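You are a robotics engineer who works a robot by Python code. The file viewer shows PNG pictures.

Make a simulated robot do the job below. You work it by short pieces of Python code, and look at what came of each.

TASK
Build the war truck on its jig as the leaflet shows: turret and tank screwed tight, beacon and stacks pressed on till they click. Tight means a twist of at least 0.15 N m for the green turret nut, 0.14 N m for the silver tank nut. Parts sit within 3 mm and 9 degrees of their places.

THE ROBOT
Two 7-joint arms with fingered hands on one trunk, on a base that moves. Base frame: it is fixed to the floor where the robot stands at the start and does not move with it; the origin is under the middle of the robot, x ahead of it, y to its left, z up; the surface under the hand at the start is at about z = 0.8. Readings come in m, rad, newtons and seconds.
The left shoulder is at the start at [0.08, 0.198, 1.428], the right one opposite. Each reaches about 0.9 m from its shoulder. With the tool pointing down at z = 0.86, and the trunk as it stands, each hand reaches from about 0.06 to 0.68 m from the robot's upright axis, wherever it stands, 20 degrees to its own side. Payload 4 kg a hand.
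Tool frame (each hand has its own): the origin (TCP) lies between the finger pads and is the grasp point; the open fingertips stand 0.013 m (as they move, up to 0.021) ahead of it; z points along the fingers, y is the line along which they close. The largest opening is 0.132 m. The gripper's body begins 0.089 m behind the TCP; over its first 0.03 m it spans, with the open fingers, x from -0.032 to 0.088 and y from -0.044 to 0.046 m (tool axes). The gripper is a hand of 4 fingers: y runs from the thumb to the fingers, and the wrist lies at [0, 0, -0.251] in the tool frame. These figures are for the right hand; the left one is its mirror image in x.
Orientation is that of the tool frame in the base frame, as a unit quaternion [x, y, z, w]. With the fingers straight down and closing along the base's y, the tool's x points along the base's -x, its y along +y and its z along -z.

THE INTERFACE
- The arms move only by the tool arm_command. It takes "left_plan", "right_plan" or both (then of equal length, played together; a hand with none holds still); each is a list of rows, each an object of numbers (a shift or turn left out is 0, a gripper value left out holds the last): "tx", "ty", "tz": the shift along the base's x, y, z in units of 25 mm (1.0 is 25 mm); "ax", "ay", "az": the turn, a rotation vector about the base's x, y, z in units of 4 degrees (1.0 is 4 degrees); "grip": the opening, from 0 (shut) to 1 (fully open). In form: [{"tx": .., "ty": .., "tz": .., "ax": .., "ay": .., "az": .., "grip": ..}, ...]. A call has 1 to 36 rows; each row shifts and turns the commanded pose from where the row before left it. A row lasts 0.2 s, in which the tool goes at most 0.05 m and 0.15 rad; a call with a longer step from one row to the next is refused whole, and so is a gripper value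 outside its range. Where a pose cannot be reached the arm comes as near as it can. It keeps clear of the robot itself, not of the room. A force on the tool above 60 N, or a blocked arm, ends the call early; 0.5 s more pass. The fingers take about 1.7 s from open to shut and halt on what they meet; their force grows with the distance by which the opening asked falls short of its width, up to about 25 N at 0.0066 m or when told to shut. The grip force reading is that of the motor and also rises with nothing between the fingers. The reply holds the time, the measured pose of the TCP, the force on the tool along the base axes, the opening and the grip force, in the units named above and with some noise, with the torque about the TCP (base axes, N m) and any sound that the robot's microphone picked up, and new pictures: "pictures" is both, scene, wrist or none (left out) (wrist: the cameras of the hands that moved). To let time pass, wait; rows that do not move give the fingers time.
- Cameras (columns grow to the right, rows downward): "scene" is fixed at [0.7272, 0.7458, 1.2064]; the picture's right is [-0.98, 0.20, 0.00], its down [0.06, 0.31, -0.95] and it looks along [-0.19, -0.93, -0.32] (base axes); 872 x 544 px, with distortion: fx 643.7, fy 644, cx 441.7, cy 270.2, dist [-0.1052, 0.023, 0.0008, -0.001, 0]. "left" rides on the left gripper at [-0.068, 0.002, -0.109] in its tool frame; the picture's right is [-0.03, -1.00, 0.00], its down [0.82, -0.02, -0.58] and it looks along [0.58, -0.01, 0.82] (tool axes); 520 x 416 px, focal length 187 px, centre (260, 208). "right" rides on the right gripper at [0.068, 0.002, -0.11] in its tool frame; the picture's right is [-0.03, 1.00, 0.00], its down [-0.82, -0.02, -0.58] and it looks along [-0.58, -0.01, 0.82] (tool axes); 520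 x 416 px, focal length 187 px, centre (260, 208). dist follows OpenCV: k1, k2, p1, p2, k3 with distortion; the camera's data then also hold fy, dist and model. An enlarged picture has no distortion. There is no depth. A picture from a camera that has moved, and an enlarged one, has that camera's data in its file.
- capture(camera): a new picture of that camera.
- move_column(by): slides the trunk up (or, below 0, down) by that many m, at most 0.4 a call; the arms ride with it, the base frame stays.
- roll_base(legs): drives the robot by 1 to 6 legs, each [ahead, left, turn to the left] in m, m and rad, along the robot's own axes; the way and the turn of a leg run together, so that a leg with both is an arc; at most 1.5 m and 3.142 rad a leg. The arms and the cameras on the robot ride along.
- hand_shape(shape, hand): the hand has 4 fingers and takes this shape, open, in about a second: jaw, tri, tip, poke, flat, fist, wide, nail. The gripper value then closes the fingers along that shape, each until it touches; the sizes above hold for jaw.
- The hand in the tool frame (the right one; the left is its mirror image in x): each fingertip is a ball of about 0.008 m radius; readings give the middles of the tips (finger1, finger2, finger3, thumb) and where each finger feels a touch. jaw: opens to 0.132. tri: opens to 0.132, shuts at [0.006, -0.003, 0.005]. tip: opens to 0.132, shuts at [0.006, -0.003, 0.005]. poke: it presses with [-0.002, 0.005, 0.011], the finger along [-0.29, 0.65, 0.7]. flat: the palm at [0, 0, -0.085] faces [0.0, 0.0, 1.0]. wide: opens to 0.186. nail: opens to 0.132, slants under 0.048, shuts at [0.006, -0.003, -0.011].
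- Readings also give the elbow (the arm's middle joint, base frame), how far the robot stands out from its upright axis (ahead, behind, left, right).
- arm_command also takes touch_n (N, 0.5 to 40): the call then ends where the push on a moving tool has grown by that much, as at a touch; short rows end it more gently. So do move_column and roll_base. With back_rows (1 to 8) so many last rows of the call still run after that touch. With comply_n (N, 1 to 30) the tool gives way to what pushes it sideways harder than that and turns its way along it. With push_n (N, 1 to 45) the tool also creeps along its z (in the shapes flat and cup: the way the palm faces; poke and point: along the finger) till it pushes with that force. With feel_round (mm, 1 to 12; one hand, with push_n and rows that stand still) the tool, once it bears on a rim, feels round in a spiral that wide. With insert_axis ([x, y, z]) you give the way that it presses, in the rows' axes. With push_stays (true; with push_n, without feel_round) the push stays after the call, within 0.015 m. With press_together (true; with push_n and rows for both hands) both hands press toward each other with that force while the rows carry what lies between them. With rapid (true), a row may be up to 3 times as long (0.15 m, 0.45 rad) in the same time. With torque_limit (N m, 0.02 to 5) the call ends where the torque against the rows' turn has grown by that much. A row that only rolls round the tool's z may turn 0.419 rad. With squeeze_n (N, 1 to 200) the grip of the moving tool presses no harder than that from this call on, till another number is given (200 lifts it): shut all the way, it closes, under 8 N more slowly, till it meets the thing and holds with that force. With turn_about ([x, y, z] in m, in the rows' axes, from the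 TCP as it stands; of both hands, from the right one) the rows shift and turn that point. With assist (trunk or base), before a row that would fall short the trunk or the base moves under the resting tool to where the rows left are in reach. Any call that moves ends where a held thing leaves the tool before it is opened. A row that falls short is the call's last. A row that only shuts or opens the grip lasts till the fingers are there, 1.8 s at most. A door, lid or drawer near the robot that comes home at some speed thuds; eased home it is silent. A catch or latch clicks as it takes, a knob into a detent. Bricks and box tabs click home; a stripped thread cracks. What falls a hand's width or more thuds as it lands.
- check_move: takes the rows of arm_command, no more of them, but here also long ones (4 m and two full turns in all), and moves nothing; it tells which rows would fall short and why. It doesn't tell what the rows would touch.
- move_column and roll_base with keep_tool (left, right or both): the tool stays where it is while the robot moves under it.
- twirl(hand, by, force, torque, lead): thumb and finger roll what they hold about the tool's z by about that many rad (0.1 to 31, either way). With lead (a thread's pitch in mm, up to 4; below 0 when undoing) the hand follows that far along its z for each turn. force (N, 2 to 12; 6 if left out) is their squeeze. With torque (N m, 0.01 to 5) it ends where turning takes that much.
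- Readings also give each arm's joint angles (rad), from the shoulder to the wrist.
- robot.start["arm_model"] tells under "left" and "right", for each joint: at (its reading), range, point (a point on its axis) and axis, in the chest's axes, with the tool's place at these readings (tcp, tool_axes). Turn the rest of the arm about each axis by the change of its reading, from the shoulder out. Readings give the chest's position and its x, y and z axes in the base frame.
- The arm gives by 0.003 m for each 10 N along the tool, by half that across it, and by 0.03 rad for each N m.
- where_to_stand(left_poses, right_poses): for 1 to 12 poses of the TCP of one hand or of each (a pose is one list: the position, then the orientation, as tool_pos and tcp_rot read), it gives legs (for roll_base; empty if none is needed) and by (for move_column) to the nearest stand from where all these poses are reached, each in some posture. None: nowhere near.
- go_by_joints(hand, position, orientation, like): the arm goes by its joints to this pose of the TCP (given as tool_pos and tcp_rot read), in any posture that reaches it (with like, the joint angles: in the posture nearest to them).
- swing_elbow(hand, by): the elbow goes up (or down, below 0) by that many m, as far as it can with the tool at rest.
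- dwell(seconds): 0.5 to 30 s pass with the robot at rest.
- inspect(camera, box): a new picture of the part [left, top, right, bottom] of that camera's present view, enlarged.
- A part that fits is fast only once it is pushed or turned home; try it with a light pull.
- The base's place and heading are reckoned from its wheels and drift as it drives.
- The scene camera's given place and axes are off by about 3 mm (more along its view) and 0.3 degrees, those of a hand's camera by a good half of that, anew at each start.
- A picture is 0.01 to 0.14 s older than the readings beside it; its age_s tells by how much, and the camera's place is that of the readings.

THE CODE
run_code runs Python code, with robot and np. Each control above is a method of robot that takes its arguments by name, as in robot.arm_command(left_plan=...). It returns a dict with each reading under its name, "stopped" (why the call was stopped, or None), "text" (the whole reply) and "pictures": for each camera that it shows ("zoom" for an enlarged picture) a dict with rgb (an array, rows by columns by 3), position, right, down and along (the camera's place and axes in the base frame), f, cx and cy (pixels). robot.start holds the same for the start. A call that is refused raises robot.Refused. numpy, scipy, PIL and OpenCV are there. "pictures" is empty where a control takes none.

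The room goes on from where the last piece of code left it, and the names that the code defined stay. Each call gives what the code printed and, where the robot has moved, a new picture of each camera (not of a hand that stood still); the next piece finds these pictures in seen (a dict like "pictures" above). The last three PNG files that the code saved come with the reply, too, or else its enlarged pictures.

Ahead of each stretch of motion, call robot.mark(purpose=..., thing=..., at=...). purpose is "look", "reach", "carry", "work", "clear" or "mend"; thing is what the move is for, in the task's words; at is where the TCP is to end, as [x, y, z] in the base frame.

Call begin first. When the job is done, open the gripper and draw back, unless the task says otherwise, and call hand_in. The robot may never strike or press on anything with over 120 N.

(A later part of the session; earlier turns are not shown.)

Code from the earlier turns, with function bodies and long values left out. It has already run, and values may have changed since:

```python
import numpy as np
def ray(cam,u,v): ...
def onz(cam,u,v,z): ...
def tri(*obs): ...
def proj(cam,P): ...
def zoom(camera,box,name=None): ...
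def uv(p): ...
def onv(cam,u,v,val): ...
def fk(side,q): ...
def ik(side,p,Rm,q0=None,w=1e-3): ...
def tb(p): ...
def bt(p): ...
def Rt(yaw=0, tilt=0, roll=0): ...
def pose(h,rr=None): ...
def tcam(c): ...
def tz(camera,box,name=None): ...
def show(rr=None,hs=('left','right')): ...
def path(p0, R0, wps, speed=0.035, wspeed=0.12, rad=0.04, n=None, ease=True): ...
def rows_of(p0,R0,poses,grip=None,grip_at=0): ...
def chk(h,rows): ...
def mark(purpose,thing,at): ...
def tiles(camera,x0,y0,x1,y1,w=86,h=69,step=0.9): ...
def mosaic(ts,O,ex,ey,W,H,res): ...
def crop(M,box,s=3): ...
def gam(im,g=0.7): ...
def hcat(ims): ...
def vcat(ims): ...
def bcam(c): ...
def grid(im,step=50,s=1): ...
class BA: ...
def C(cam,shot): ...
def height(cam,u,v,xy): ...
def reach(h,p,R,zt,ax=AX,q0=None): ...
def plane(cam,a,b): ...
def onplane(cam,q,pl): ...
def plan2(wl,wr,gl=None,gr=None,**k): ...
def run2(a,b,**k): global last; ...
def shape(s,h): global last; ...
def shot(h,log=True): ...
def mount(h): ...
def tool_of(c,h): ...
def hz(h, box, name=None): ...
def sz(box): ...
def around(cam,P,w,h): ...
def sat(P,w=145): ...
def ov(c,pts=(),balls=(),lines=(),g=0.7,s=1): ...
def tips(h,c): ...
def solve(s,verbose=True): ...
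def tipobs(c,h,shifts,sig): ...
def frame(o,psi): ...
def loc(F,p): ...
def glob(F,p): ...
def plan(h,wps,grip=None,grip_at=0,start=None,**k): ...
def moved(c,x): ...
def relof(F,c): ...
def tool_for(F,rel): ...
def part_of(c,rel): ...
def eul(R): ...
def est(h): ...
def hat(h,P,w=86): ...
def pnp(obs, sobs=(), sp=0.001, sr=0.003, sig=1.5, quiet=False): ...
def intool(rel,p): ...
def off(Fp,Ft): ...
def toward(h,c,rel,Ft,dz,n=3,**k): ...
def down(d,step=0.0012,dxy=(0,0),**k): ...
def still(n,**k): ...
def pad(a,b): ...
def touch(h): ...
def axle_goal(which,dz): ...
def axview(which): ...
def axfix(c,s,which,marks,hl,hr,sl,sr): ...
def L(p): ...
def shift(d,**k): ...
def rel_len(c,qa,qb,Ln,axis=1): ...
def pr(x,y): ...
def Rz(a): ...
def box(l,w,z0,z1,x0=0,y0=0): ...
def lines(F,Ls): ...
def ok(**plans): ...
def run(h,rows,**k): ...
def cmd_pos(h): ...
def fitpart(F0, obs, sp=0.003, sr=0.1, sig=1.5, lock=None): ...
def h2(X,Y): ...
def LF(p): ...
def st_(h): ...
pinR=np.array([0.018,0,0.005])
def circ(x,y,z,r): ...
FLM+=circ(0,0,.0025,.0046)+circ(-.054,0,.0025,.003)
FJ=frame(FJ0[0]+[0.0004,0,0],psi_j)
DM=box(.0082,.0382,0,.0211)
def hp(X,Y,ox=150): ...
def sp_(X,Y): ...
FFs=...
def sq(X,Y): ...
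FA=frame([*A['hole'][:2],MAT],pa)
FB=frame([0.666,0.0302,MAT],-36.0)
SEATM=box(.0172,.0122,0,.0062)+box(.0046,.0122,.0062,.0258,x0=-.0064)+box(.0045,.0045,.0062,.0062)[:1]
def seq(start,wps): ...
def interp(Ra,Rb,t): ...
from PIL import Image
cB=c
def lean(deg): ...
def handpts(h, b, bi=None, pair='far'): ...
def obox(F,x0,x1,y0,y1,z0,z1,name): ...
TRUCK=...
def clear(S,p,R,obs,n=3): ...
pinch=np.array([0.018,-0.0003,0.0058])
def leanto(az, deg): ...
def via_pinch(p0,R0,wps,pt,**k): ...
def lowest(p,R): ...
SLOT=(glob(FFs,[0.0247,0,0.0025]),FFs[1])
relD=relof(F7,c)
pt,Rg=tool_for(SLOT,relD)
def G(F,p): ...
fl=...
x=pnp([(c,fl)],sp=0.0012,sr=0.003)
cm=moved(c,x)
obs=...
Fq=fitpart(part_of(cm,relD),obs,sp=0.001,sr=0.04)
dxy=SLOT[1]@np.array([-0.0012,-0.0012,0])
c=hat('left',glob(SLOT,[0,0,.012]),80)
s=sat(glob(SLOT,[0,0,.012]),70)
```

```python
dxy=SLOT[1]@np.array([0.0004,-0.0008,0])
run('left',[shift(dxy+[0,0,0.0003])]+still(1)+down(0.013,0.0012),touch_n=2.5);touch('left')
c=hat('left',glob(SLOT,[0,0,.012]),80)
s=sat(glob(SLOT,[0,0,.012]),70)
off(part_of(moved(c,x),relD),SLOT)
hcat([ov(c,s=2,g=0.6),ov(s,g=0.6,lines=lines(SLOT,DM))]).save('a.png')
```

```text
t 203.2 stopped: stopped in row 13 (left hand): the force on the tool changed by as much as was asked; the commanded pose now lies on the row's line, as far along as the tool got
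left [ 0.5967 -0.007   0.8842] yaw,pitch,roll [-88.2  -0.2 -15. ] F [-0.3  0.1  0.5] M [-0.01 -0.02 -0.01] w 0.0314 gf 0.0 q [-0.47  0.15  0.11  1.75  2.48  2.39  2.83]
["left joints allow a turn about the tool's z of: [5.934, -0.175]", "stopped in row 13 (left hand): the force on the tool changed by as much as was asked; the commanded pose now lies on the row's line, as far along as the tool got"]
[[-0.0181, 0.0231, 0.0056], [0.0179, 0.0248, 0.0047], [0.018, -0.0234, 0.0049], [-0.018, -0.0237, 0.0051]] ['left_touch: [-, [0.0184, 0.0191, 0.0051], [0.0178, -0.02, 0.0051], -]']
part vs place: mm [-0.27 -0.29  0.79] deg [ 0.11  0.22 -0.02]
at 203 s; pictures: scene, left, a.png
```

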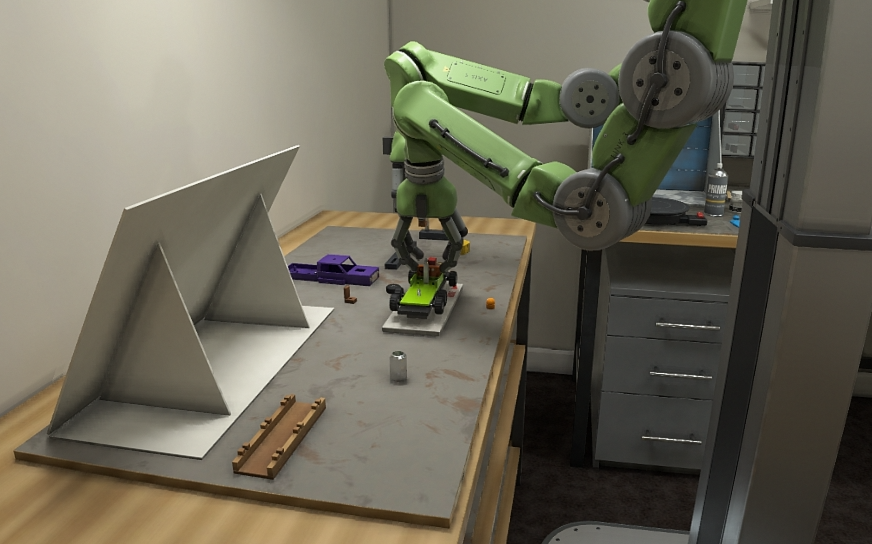

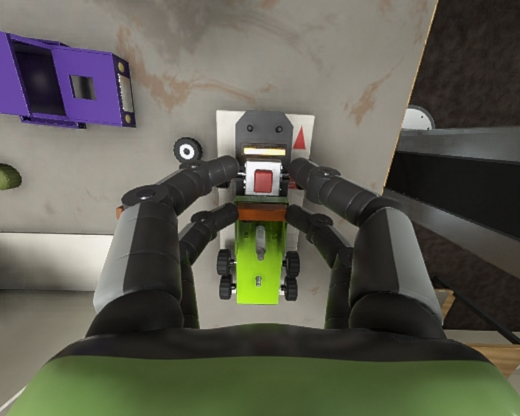

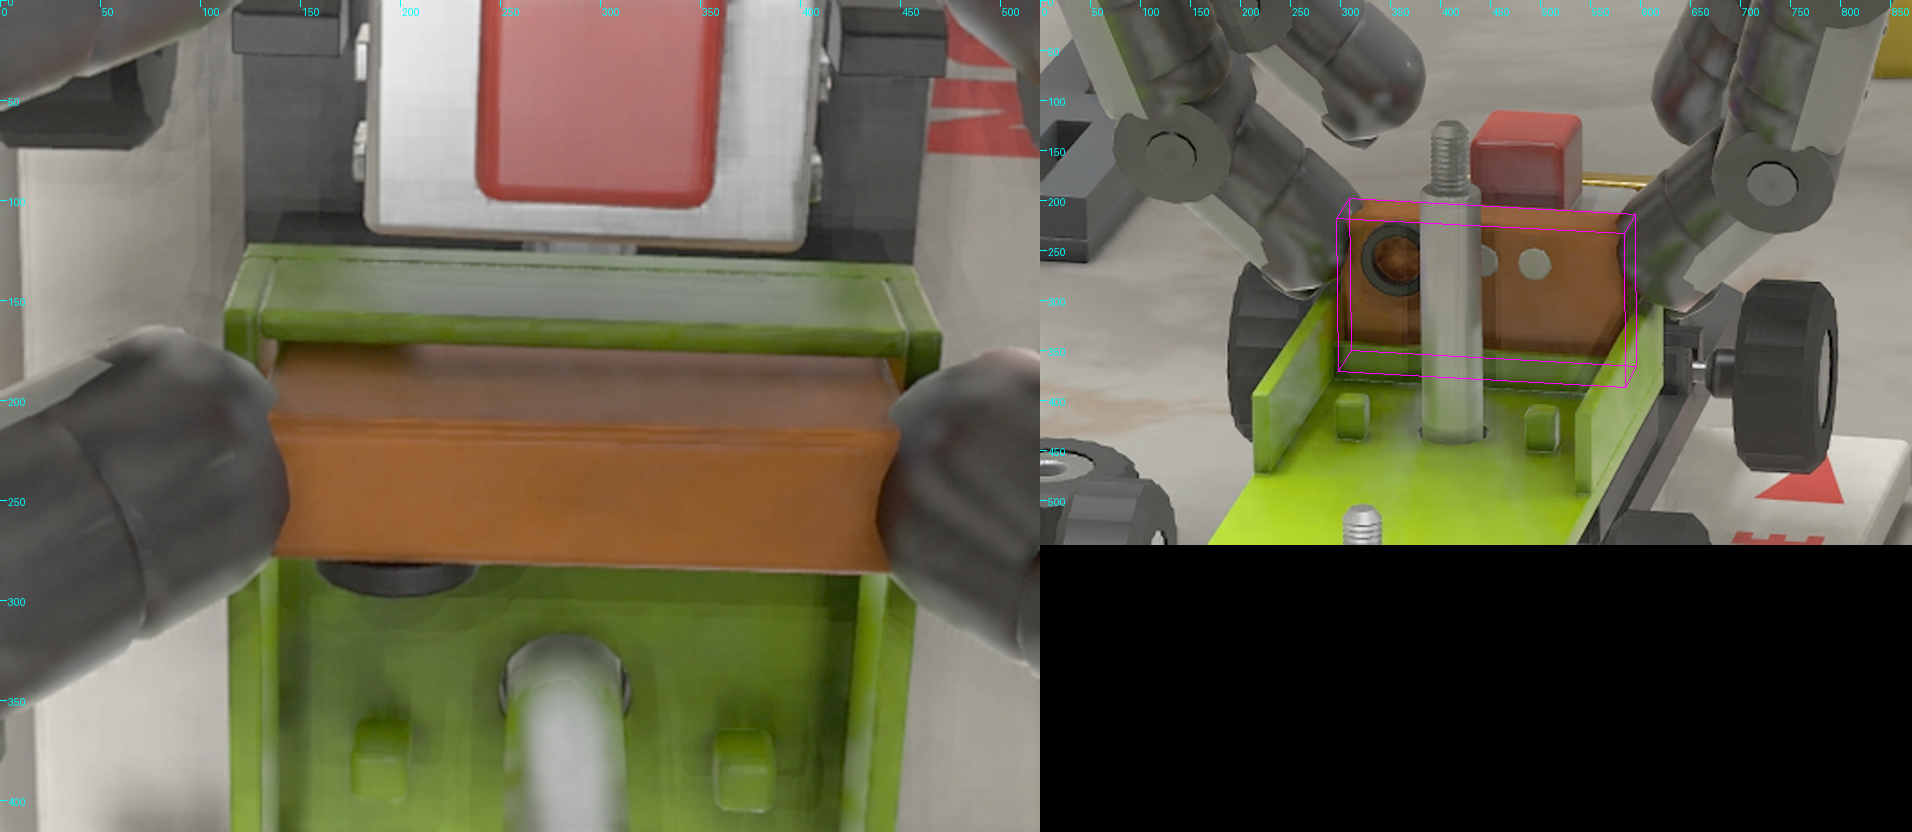

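```python
mark('clear','dashboard',pt+[0,0,0.06])
run('left',[dict(grip=0.37)]);touch('left')
p0,R0=st_('left')
stud=glob(FJ,[-0.0837,0,0.0425])
nearL=np.array([-0.018,0,0.005])
def tryyaw(h,P,pt_,yaws,pre=()):
    p0,R0=st_(h);out=[]
    poses=list(pre)+[(P-Rt(y)@pt_,Rt(y)) for y in yaws]
    t=robot.check_move(**{h+'_plan':rows_of(p0,R0,poses)})['text'];return t.split('\n')[0][:400]
print(tryyaw('left',stud,nearL,[270,290,300,310,320,330,340],[(p0+[0,0,.06],R0)]))
print(tryyaw('left',stud,pinch,[270,200,160,120,90,60,30,10,0],[(p0+[0,0,.06],R0)]))
c=hat('left',glob(SLOT,[0,0,.012]),80)
s=sat(glob(SLOT,[0,0,.012]),70)
hcat([ov(c,s=2,g=0.6),ov(s,g=0.6,lines=lines(SLOT,DM))]).save('a.png')
```

```text
t 204.3 stopped: None
left [ 0.5965 -0.0085  0.8827] yaw,pitch,roll [-88.2  -0.2 -15. ] F [-0.2  0.9  0.2] M [ 0.01 -0.01  0.  ] w 0.0463 gf 0.1 q [-0.48  0.15  0.1   1.75  2.48  2.38  2.83]
["left joints allow a turn about the tool's z of: [5.934, -0.175]"]
[[-0.0173, 0.0317, 0.0048], [0.0181, 0.0261, 0.0033], [0.0182, -0.0244, 0.0031], [-0.0178, -0.0318, 0.005]] ['left_touch: [-, [0.0174, 0.019, 0.0033], [0.0179, -0.0194, 0.0032], -]']
left hand would fall short: row 6, 7, 8 (row 6: joint 6, 7 at its end (1 is at the shoulder); short by 0.002 m and 0.087 rad; another posture of the arm reaches the last pose; with assist the robot looks for a place from which the rows are in reach)
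every row is in reach
at 204 s; pictures: scene, left, a.png
```

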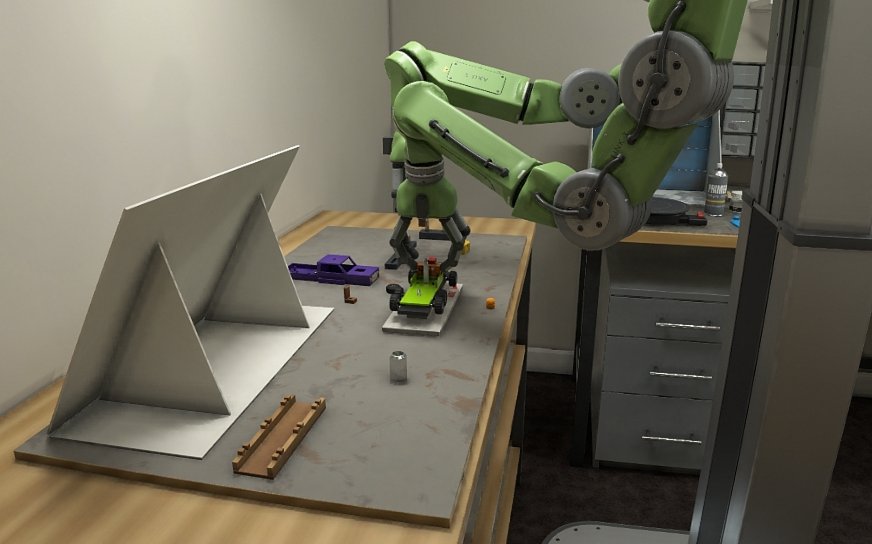

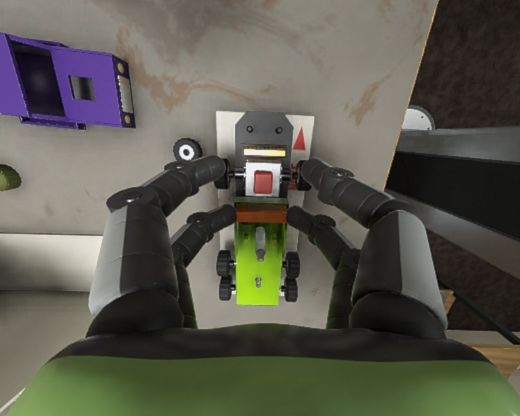

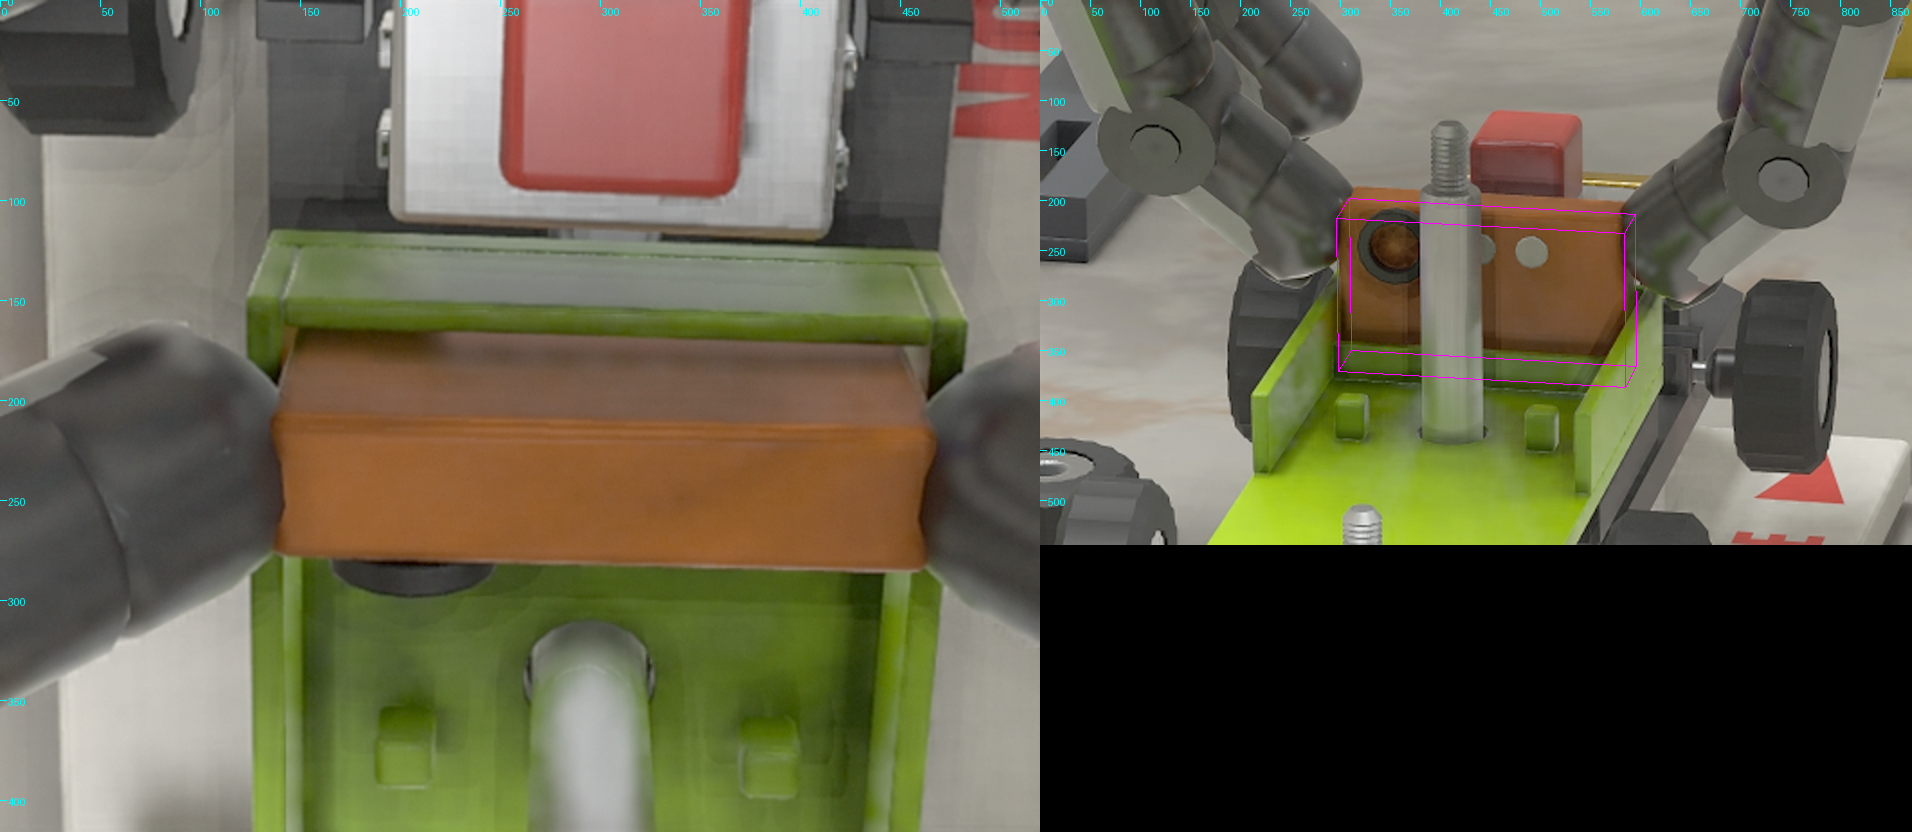

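```python
run('left',[dict(grip=0.45)]+still(2));touch('left')
c=hat('left',glob(SLOT,[0,0,.012]),110)
s=sat(glob(SLOT,[0,0,.012]),90)
hcat([ov(c,s=2,g=0.6),ov(s,g=0.6,lines=lines(SLOT,DM))]).save('a.png')
```

```text
t 205.4 stopped: None
left [ 0.5965 -0.0086  0.8827] yaw,pitch,roll [-88.2  -0.2 -15. ] F [ 0.7  0.1 -0.3] M [ 0.05 -0.01 -0.03] w 0.0587 gf 0.1 q [-0.48  0.15  0.1   1.75  2.48  2.38  2.83]
["left joints allow a turn about the tool's z of: [5.934, -0.175]"]
[[-0.0176, 0.037, 0.0054], [0.0184, 0.0378, 0.0054], [0.0188, -0.0367, 0.0048], [-0.0187, -0.038, 0.0044]] []
at 205 s; pictures: scene, left, a.png
```

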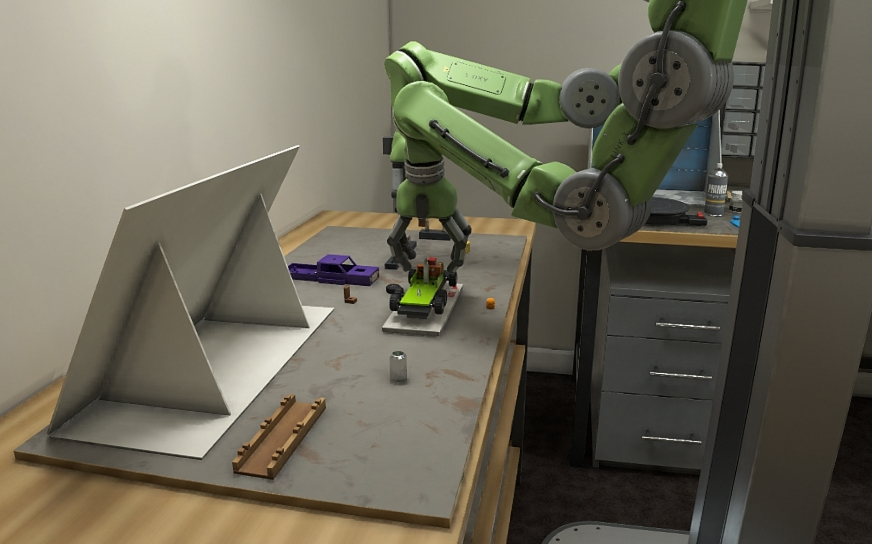

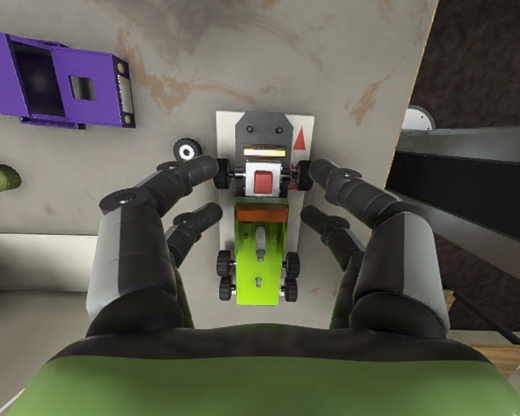

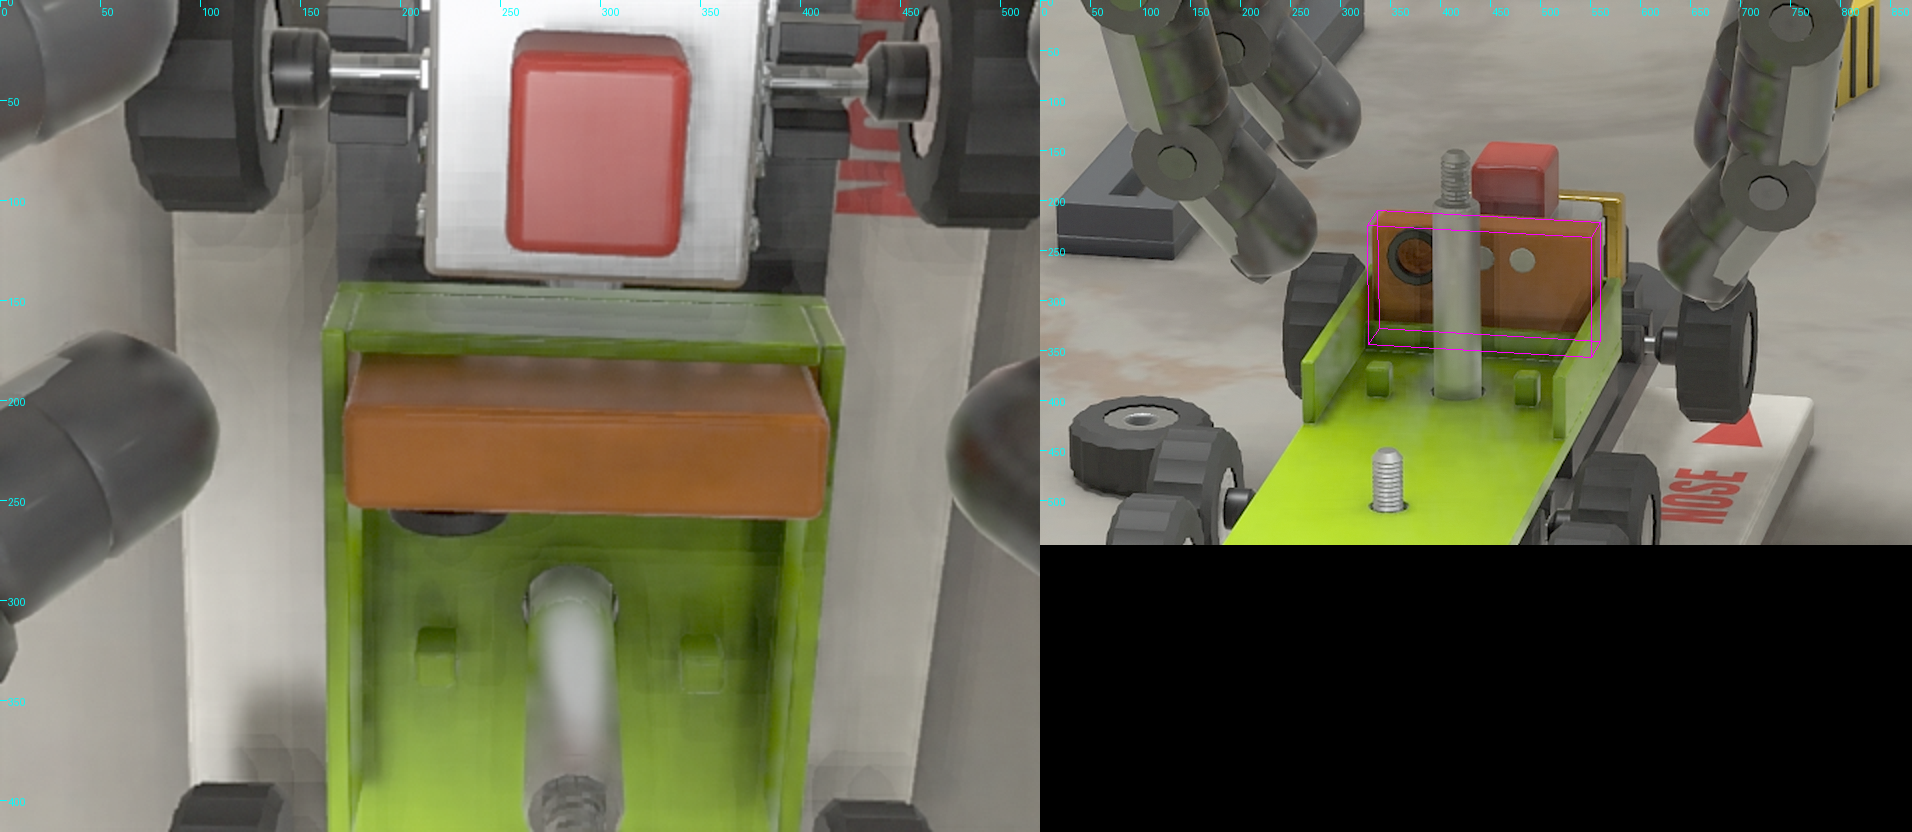

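```python
cr=shot('right',False);pR,RR=pose('right')
c=hat('right',pR+RR@[0.018,-0.004,0.016],70)
relB0=relof(FB,cB);relB0=(relB0[0]+[-0.0005,0.0023,0],relB0[1])
ov(c,s=2,g=0.6,lines=lines(part_of(c,relB0),SEATM)).save('b.png')
ov(c,s=2,g=0.5).save('a.png')
print(relB0)
```

```text
(array([ 0.0174, -0.0058,  0.0276]), array([[ 0.0031, -1.    ,  0.0001],
       [-1.    , -0.0031,  0.0046],
       [-0.0046, -0.0001, -1.    ]]))
at 205 s; pictures: b.png, a.png
```

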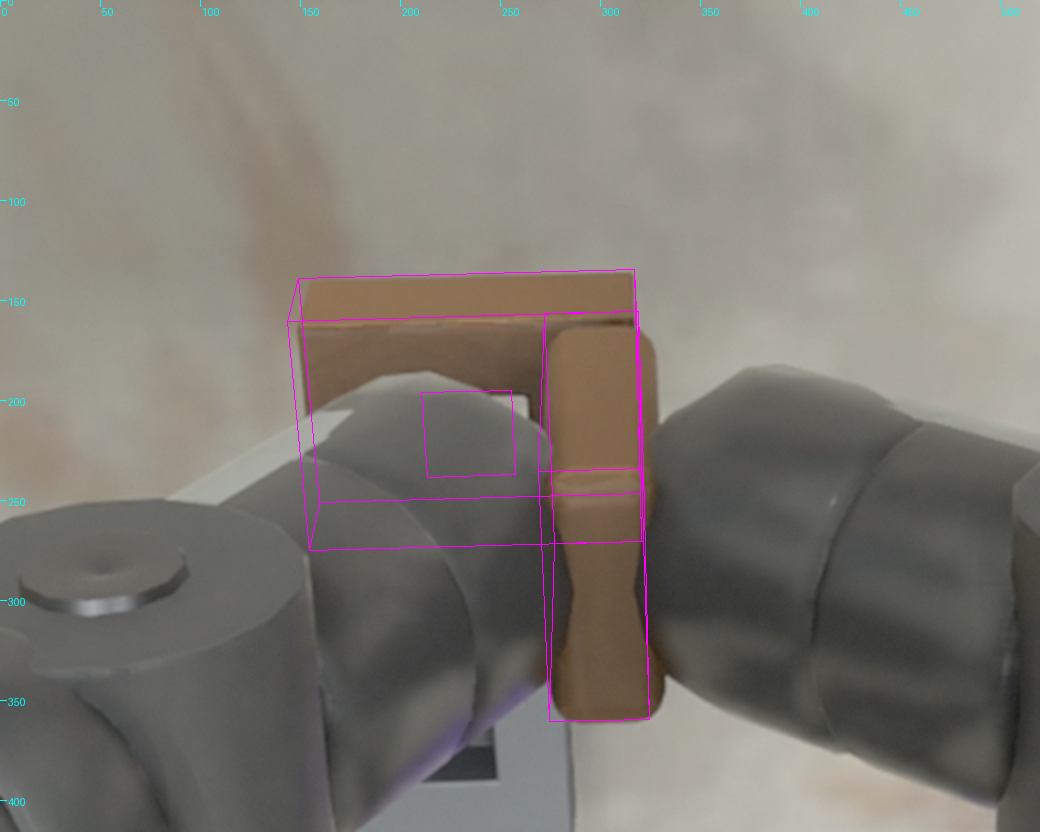

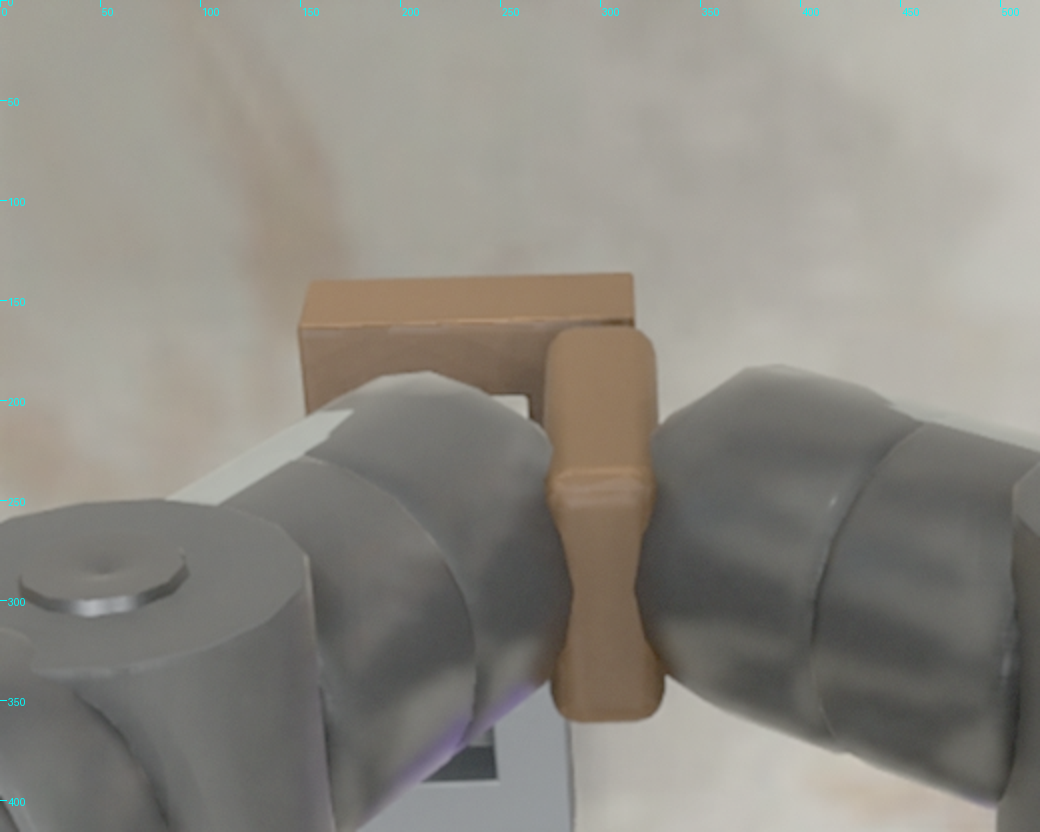

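```python
cBh=c
a=hat('right',glob(FA,[0,0,.008]),40)
s=sat(glob(FA,[0,0,.01]),30)
hcat([ov(a,s=2,g=0.5,lines=lines(FA,SEATM)),ov(s,g=0.5,lines=lines(FA,SEATM))]).save('a.png')
hcat([ov(a,s=2,g=0.5),ov(s,g=0.5)]).save('b.png')
print(SEATM[-1])
```

```text
[(-0.00225, -0.00225, 0.0062), (0.00225, -0.00225, 0.0062), (0.00225, 0.00225, 0.0062), (-0.00225, 0.00225, 0.0062), (-0.00225, -0.00225, 0.0062)]
at 205 s; pictures: a.png, b.png
```

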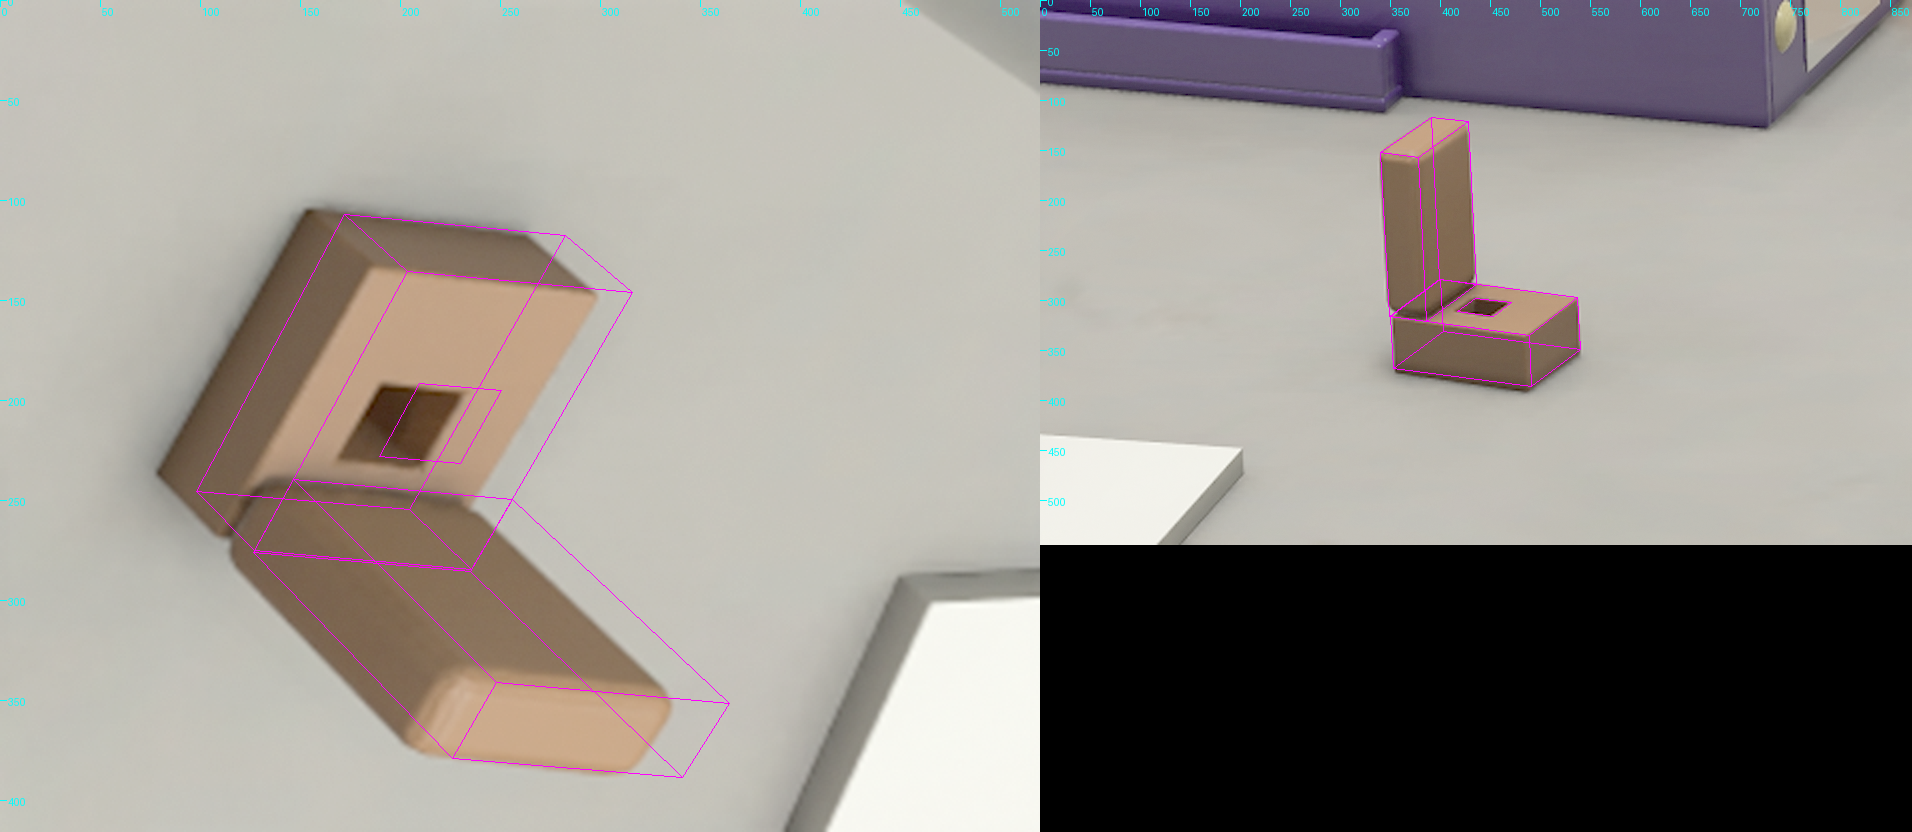

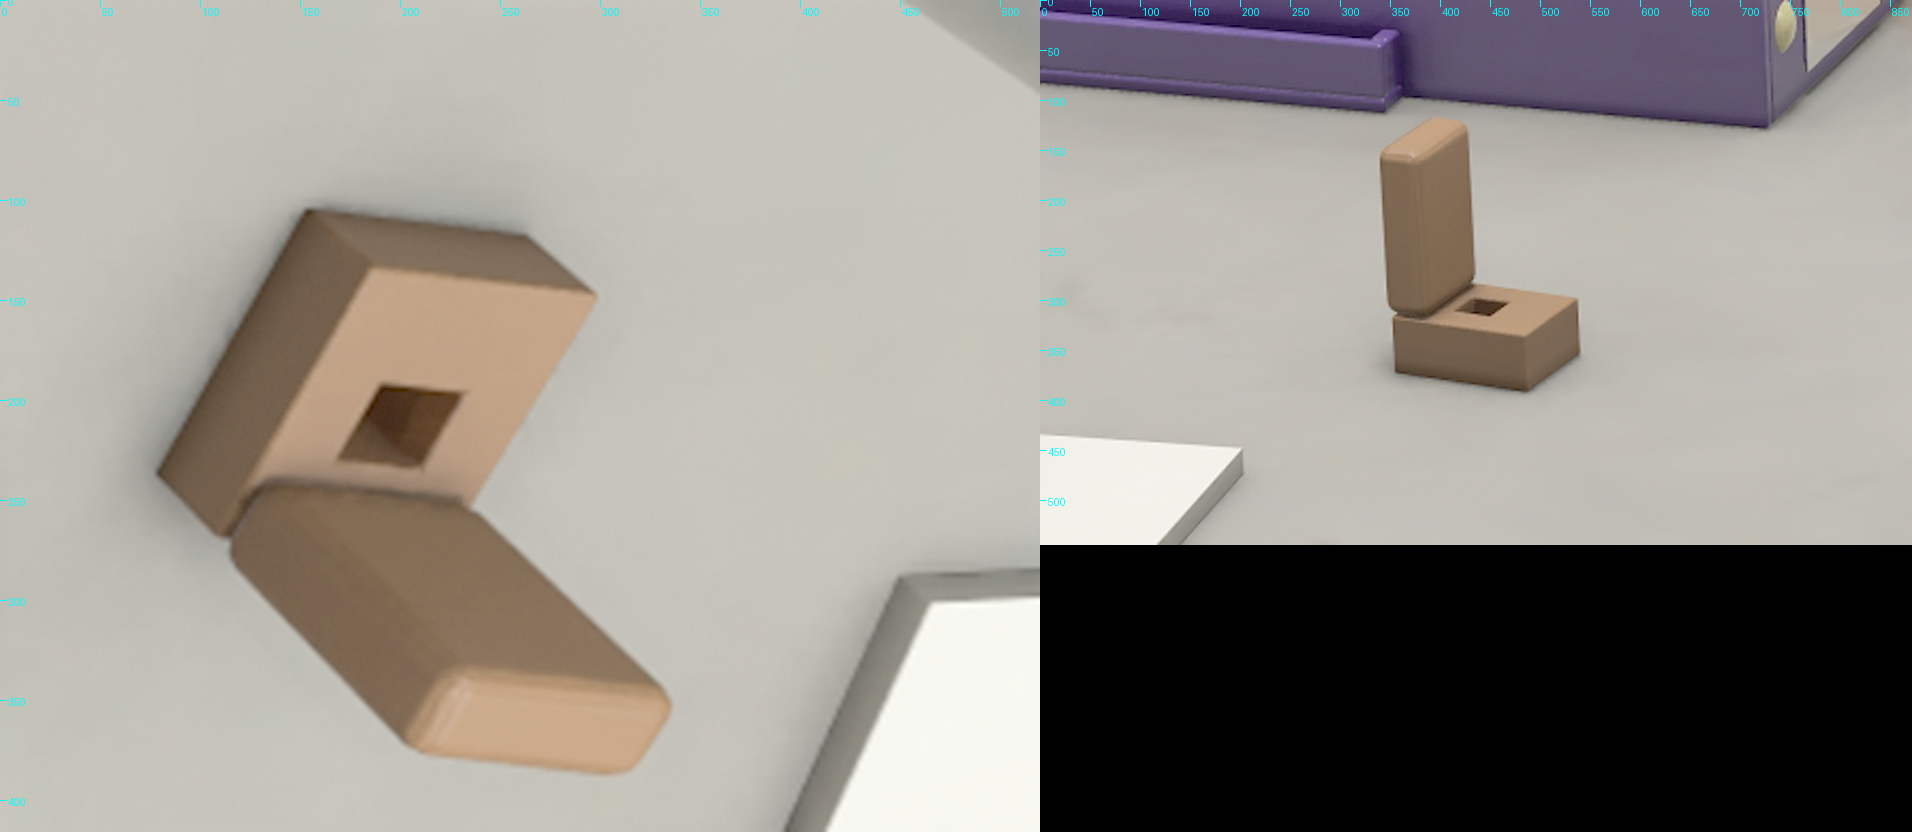

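```python
SEATM=box(.0166,.0122,0,.0062,x0=.00065)+box(.0048,.0122,.0062,.0258,x0=-.0061)+[[(-.0023,-.0023,.0062),(.0023,-.0023,.0062),(.0023,.0023,.0062),(-.0023,.0023,.0062),(-.0023,-.0023,.0062)]]
c=cBh
obs=[(c,(8.95,-6.1,0),None,(155,140.5)),(c,(-7.65,-6.1,0),None,(316,136.5)),(c,(8.95,-6.1,6.2),None,(149.5,163.5)),(c,(-7.65,-6.1,6.2),None,(317,160)),(c,(-2.3,-2.3,6.2),None,(264,197.5)),(c,(-3.7,6.1,25.8),(-8.5,6.1,25.8),(304,361)),(c,(-3.7,6.1,25.8),(-3.7,-6.1,25.8),(276,340)),(c,(-8.5,6.1,25.8),(-8.5,-6.1,25.8),(332,340)),(c,(8.95,-6.1,6.2),(8.95,6.1,6.2),(153,205))]
Fb=fitpart(part_of(c,relB0),obs,sp=0.001,sr=0.03);relB=relof(Fb,c);print(relB,loc(Fb,c['tp']+c['tR']@pinR))
PEGL=(glob(FFs,[-.0038,.0123,.0025]),FFs[1]);PEGR=(glob(FFs,[-.0038,-.0123,.0025]),FFs[1])
ptB,RgB=tool_for(PEGL,relB);print(ptB,eul(RgB))
pl0,Rl0=st_('left');pr0,Rr0=st_('right')
NUT0=np.array([0.5787,0.2721,0.8472]);Rw=Rt(285);pw=NUT0+[0,0,0.04]-Rw@nearL
a=rows_of(pl0,Rl0,path(pl0,Rl0,[(pl0+[0,0,0.065],Rl0),(np.array([0.585,0.2,0.945]),Rt(280)),(pw,Rw)],speed=0.03,rad=0.025),grip=0.27,grip_at=9)
pb=path(pr0,Rr0,[(ptB+[0.012,-0.02,0.052],RgB),(ptB+[0.003,0,0.035],RgB),(ptB+[0,0,0.010],RgB)],speed=0.02,rad=0.015)
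b=still(7)+rows_of(pr0,Rr0,pb)
DASH=obox(FFs,.018,.029,-.0191,.0191,0,.0236,'dash')
Sb=handpts('right',0.0085,0.006,'near')
print(len(a),len(b),[clear(Sb,p,R,TRUCK+[DASH],1)[0][:2] for p,R in pb],clear(Sb,ptB,RgB,TRUCK+[DASH],3))
a,b=pad(a,b)
if ok(left_plan=a,right_plan=b):
    mark('carry','seat',ptB)
    run2(a,b);touch('right')
    c=hat('right',glob(PEGL,[0,-.004,.008]),100);Fp=part_of(c,relB);off(Fp,PEGL)
    s=sat(glob(PEGL,[0,-.005,.012]),70)
    PEGM=[l for y in(.0123,-.0123) for l in box(.004,.004,.0025,.007,x0=-.0038,y0=y)]
    hcat([ov(c,s=2,g=0.6,lines=lines(Fp,SEATM)+lines(FFs,PEGM)),ov(s,g=0.6,lines=lines(Fp,SEATM)+lines(FFs,PEGM))]).save('a.png')
```

```text
fit res [-0.4  1.   0.3  1.1 -0.4 -0.9 -0.1 -1.4  0.4 -0.7 -0.9 -1.8  1.7  0. ]
(array([ 0.017 , -0.005 ,  0.0279]), array([[ 0.0063, -1.    ,  0.0036],
       [-1.    , -0.0063,  0.0026],
       [-0.0026, -0.0036, -1.    ]])) [-0.0049 -0.001   0.0229]
[0.6266 0.0435 0.8831] [2.08 0.26 0.14]
15 20 [(np.float64(88.8), 'engine'), (np.float64(78.3), 'engine'), (np.float64(65.8), 'engine'), (np.float64(54.9), 'engine'), (np.float64(45.0), 'engine'), (np.float64(41.8), 'engine'), (np.float64(41.5), 'engine'), (np.float64(39.6), 'post'), (np.float64(31.1), 'post'), (np.float64(22.8), 'post'), (np.float64(7.6), 'post'), (np.float64(-0.0), 'post'), (np.float64(-0.9), 'post')] [(np.float64(-0.9), 'post', [18.0, -13.0, 1.0]), (np.float64(2.8), 'cabwalls', [18.0, -12.0, 12.0]), (np.float64(3.2), 'dash', [18.0, -21.0, -5.0])]
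t 209.8 stopped: None
left [0.5738 0.2912 0.8915] yaw,pitch,roll [-74.6   0.2  -0.1] F [ 0.   0.  -0.7] M [0.   0.02 0.04] w 0.0339 gf 0.1 q [ 0.16 -0.34  0.74  1.59  2.04  2.64  2.15]
right [0.6265 0.0448 0.894 ] yaw,pitch,roll [2.2 0.4 0.1] F [-0.3 -0.2  0.8] M [-0.01 -0.    0.01] w 0.0 gf 8.5 q [-0.48 -0.18  1.14  0.82  2.35  2.22  1.23]
["left joints allow a turn about the tool's z of: [2.094, -1.047]", "right joints allow a turn about the tool's z of: [1.92, -4.363]"]
[[0.0175, 0.0095, 0.0055], [-0.0173, 0.0048, 0.0052], [-0.0178, -0.0066, 0.0048], [0.0176, -0.0068, 0.0048]] ['right_touch: [[0.0179, 0.0041, 0.0046], -, -, [0.0176, -0.0016, 0.0053]]']
part vs place: mm [-1.76  0.39 10.23] deg [-0.14 -0.03  0.12]
at 210 s; pictures: scene, right, left, a.png
```

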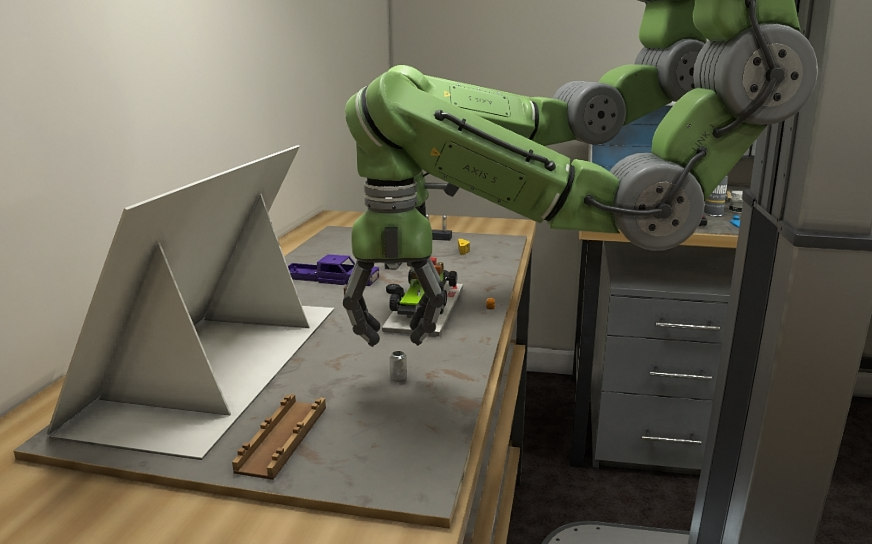

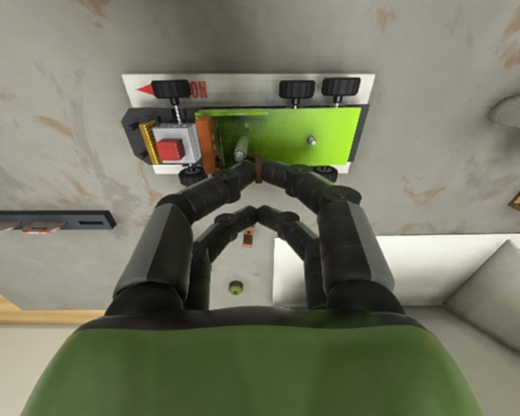

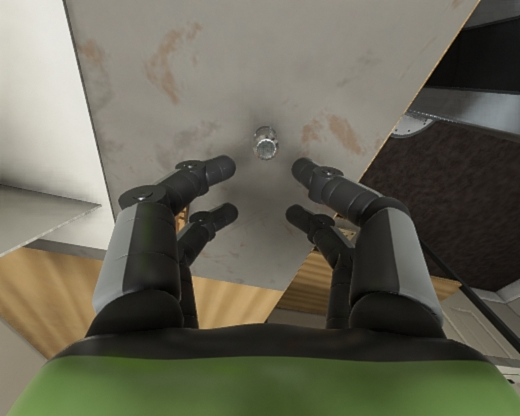

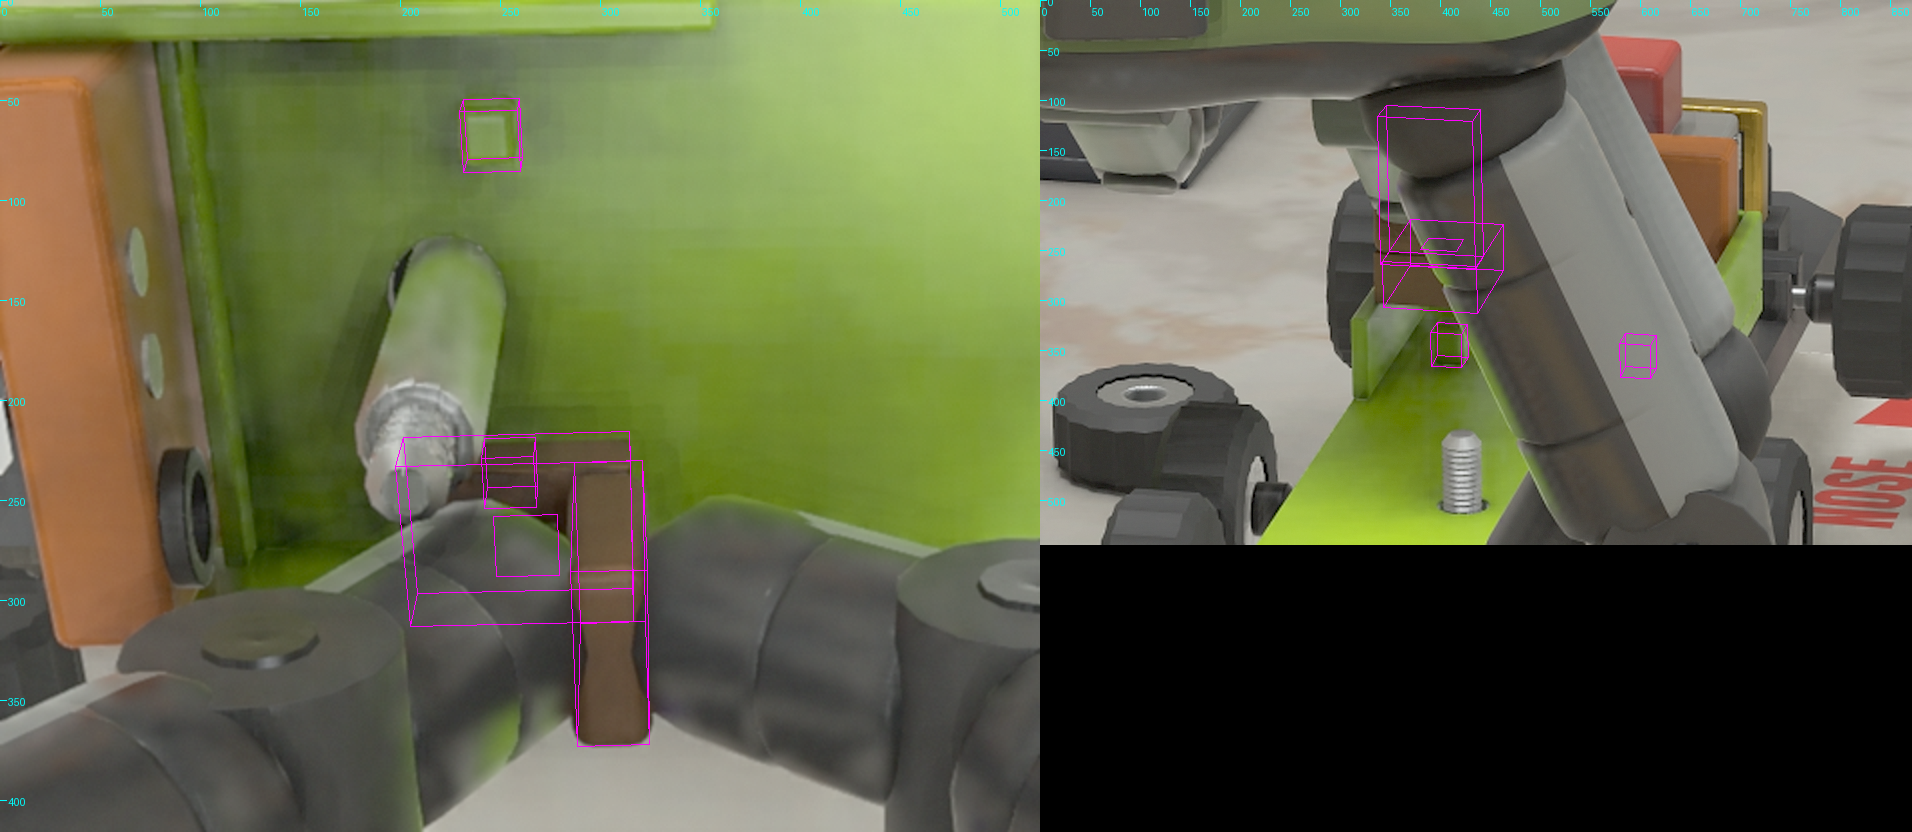

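```python
c=hat('right',glob(FFs,[0.003,-.003,.008]),125)
s=sat(glob(PEGL,[0,0,.006]),36)
hcat([ov(c,s=2,g=0.6,lines=lines(FFs,PEGM+FLM[1:3])),ov(s,g=0.5)]).save('a.png')
ov(c,s=3,g=0.6).save('b.png')
```

```text
at 210 s; pictures: a.png, b.png
```

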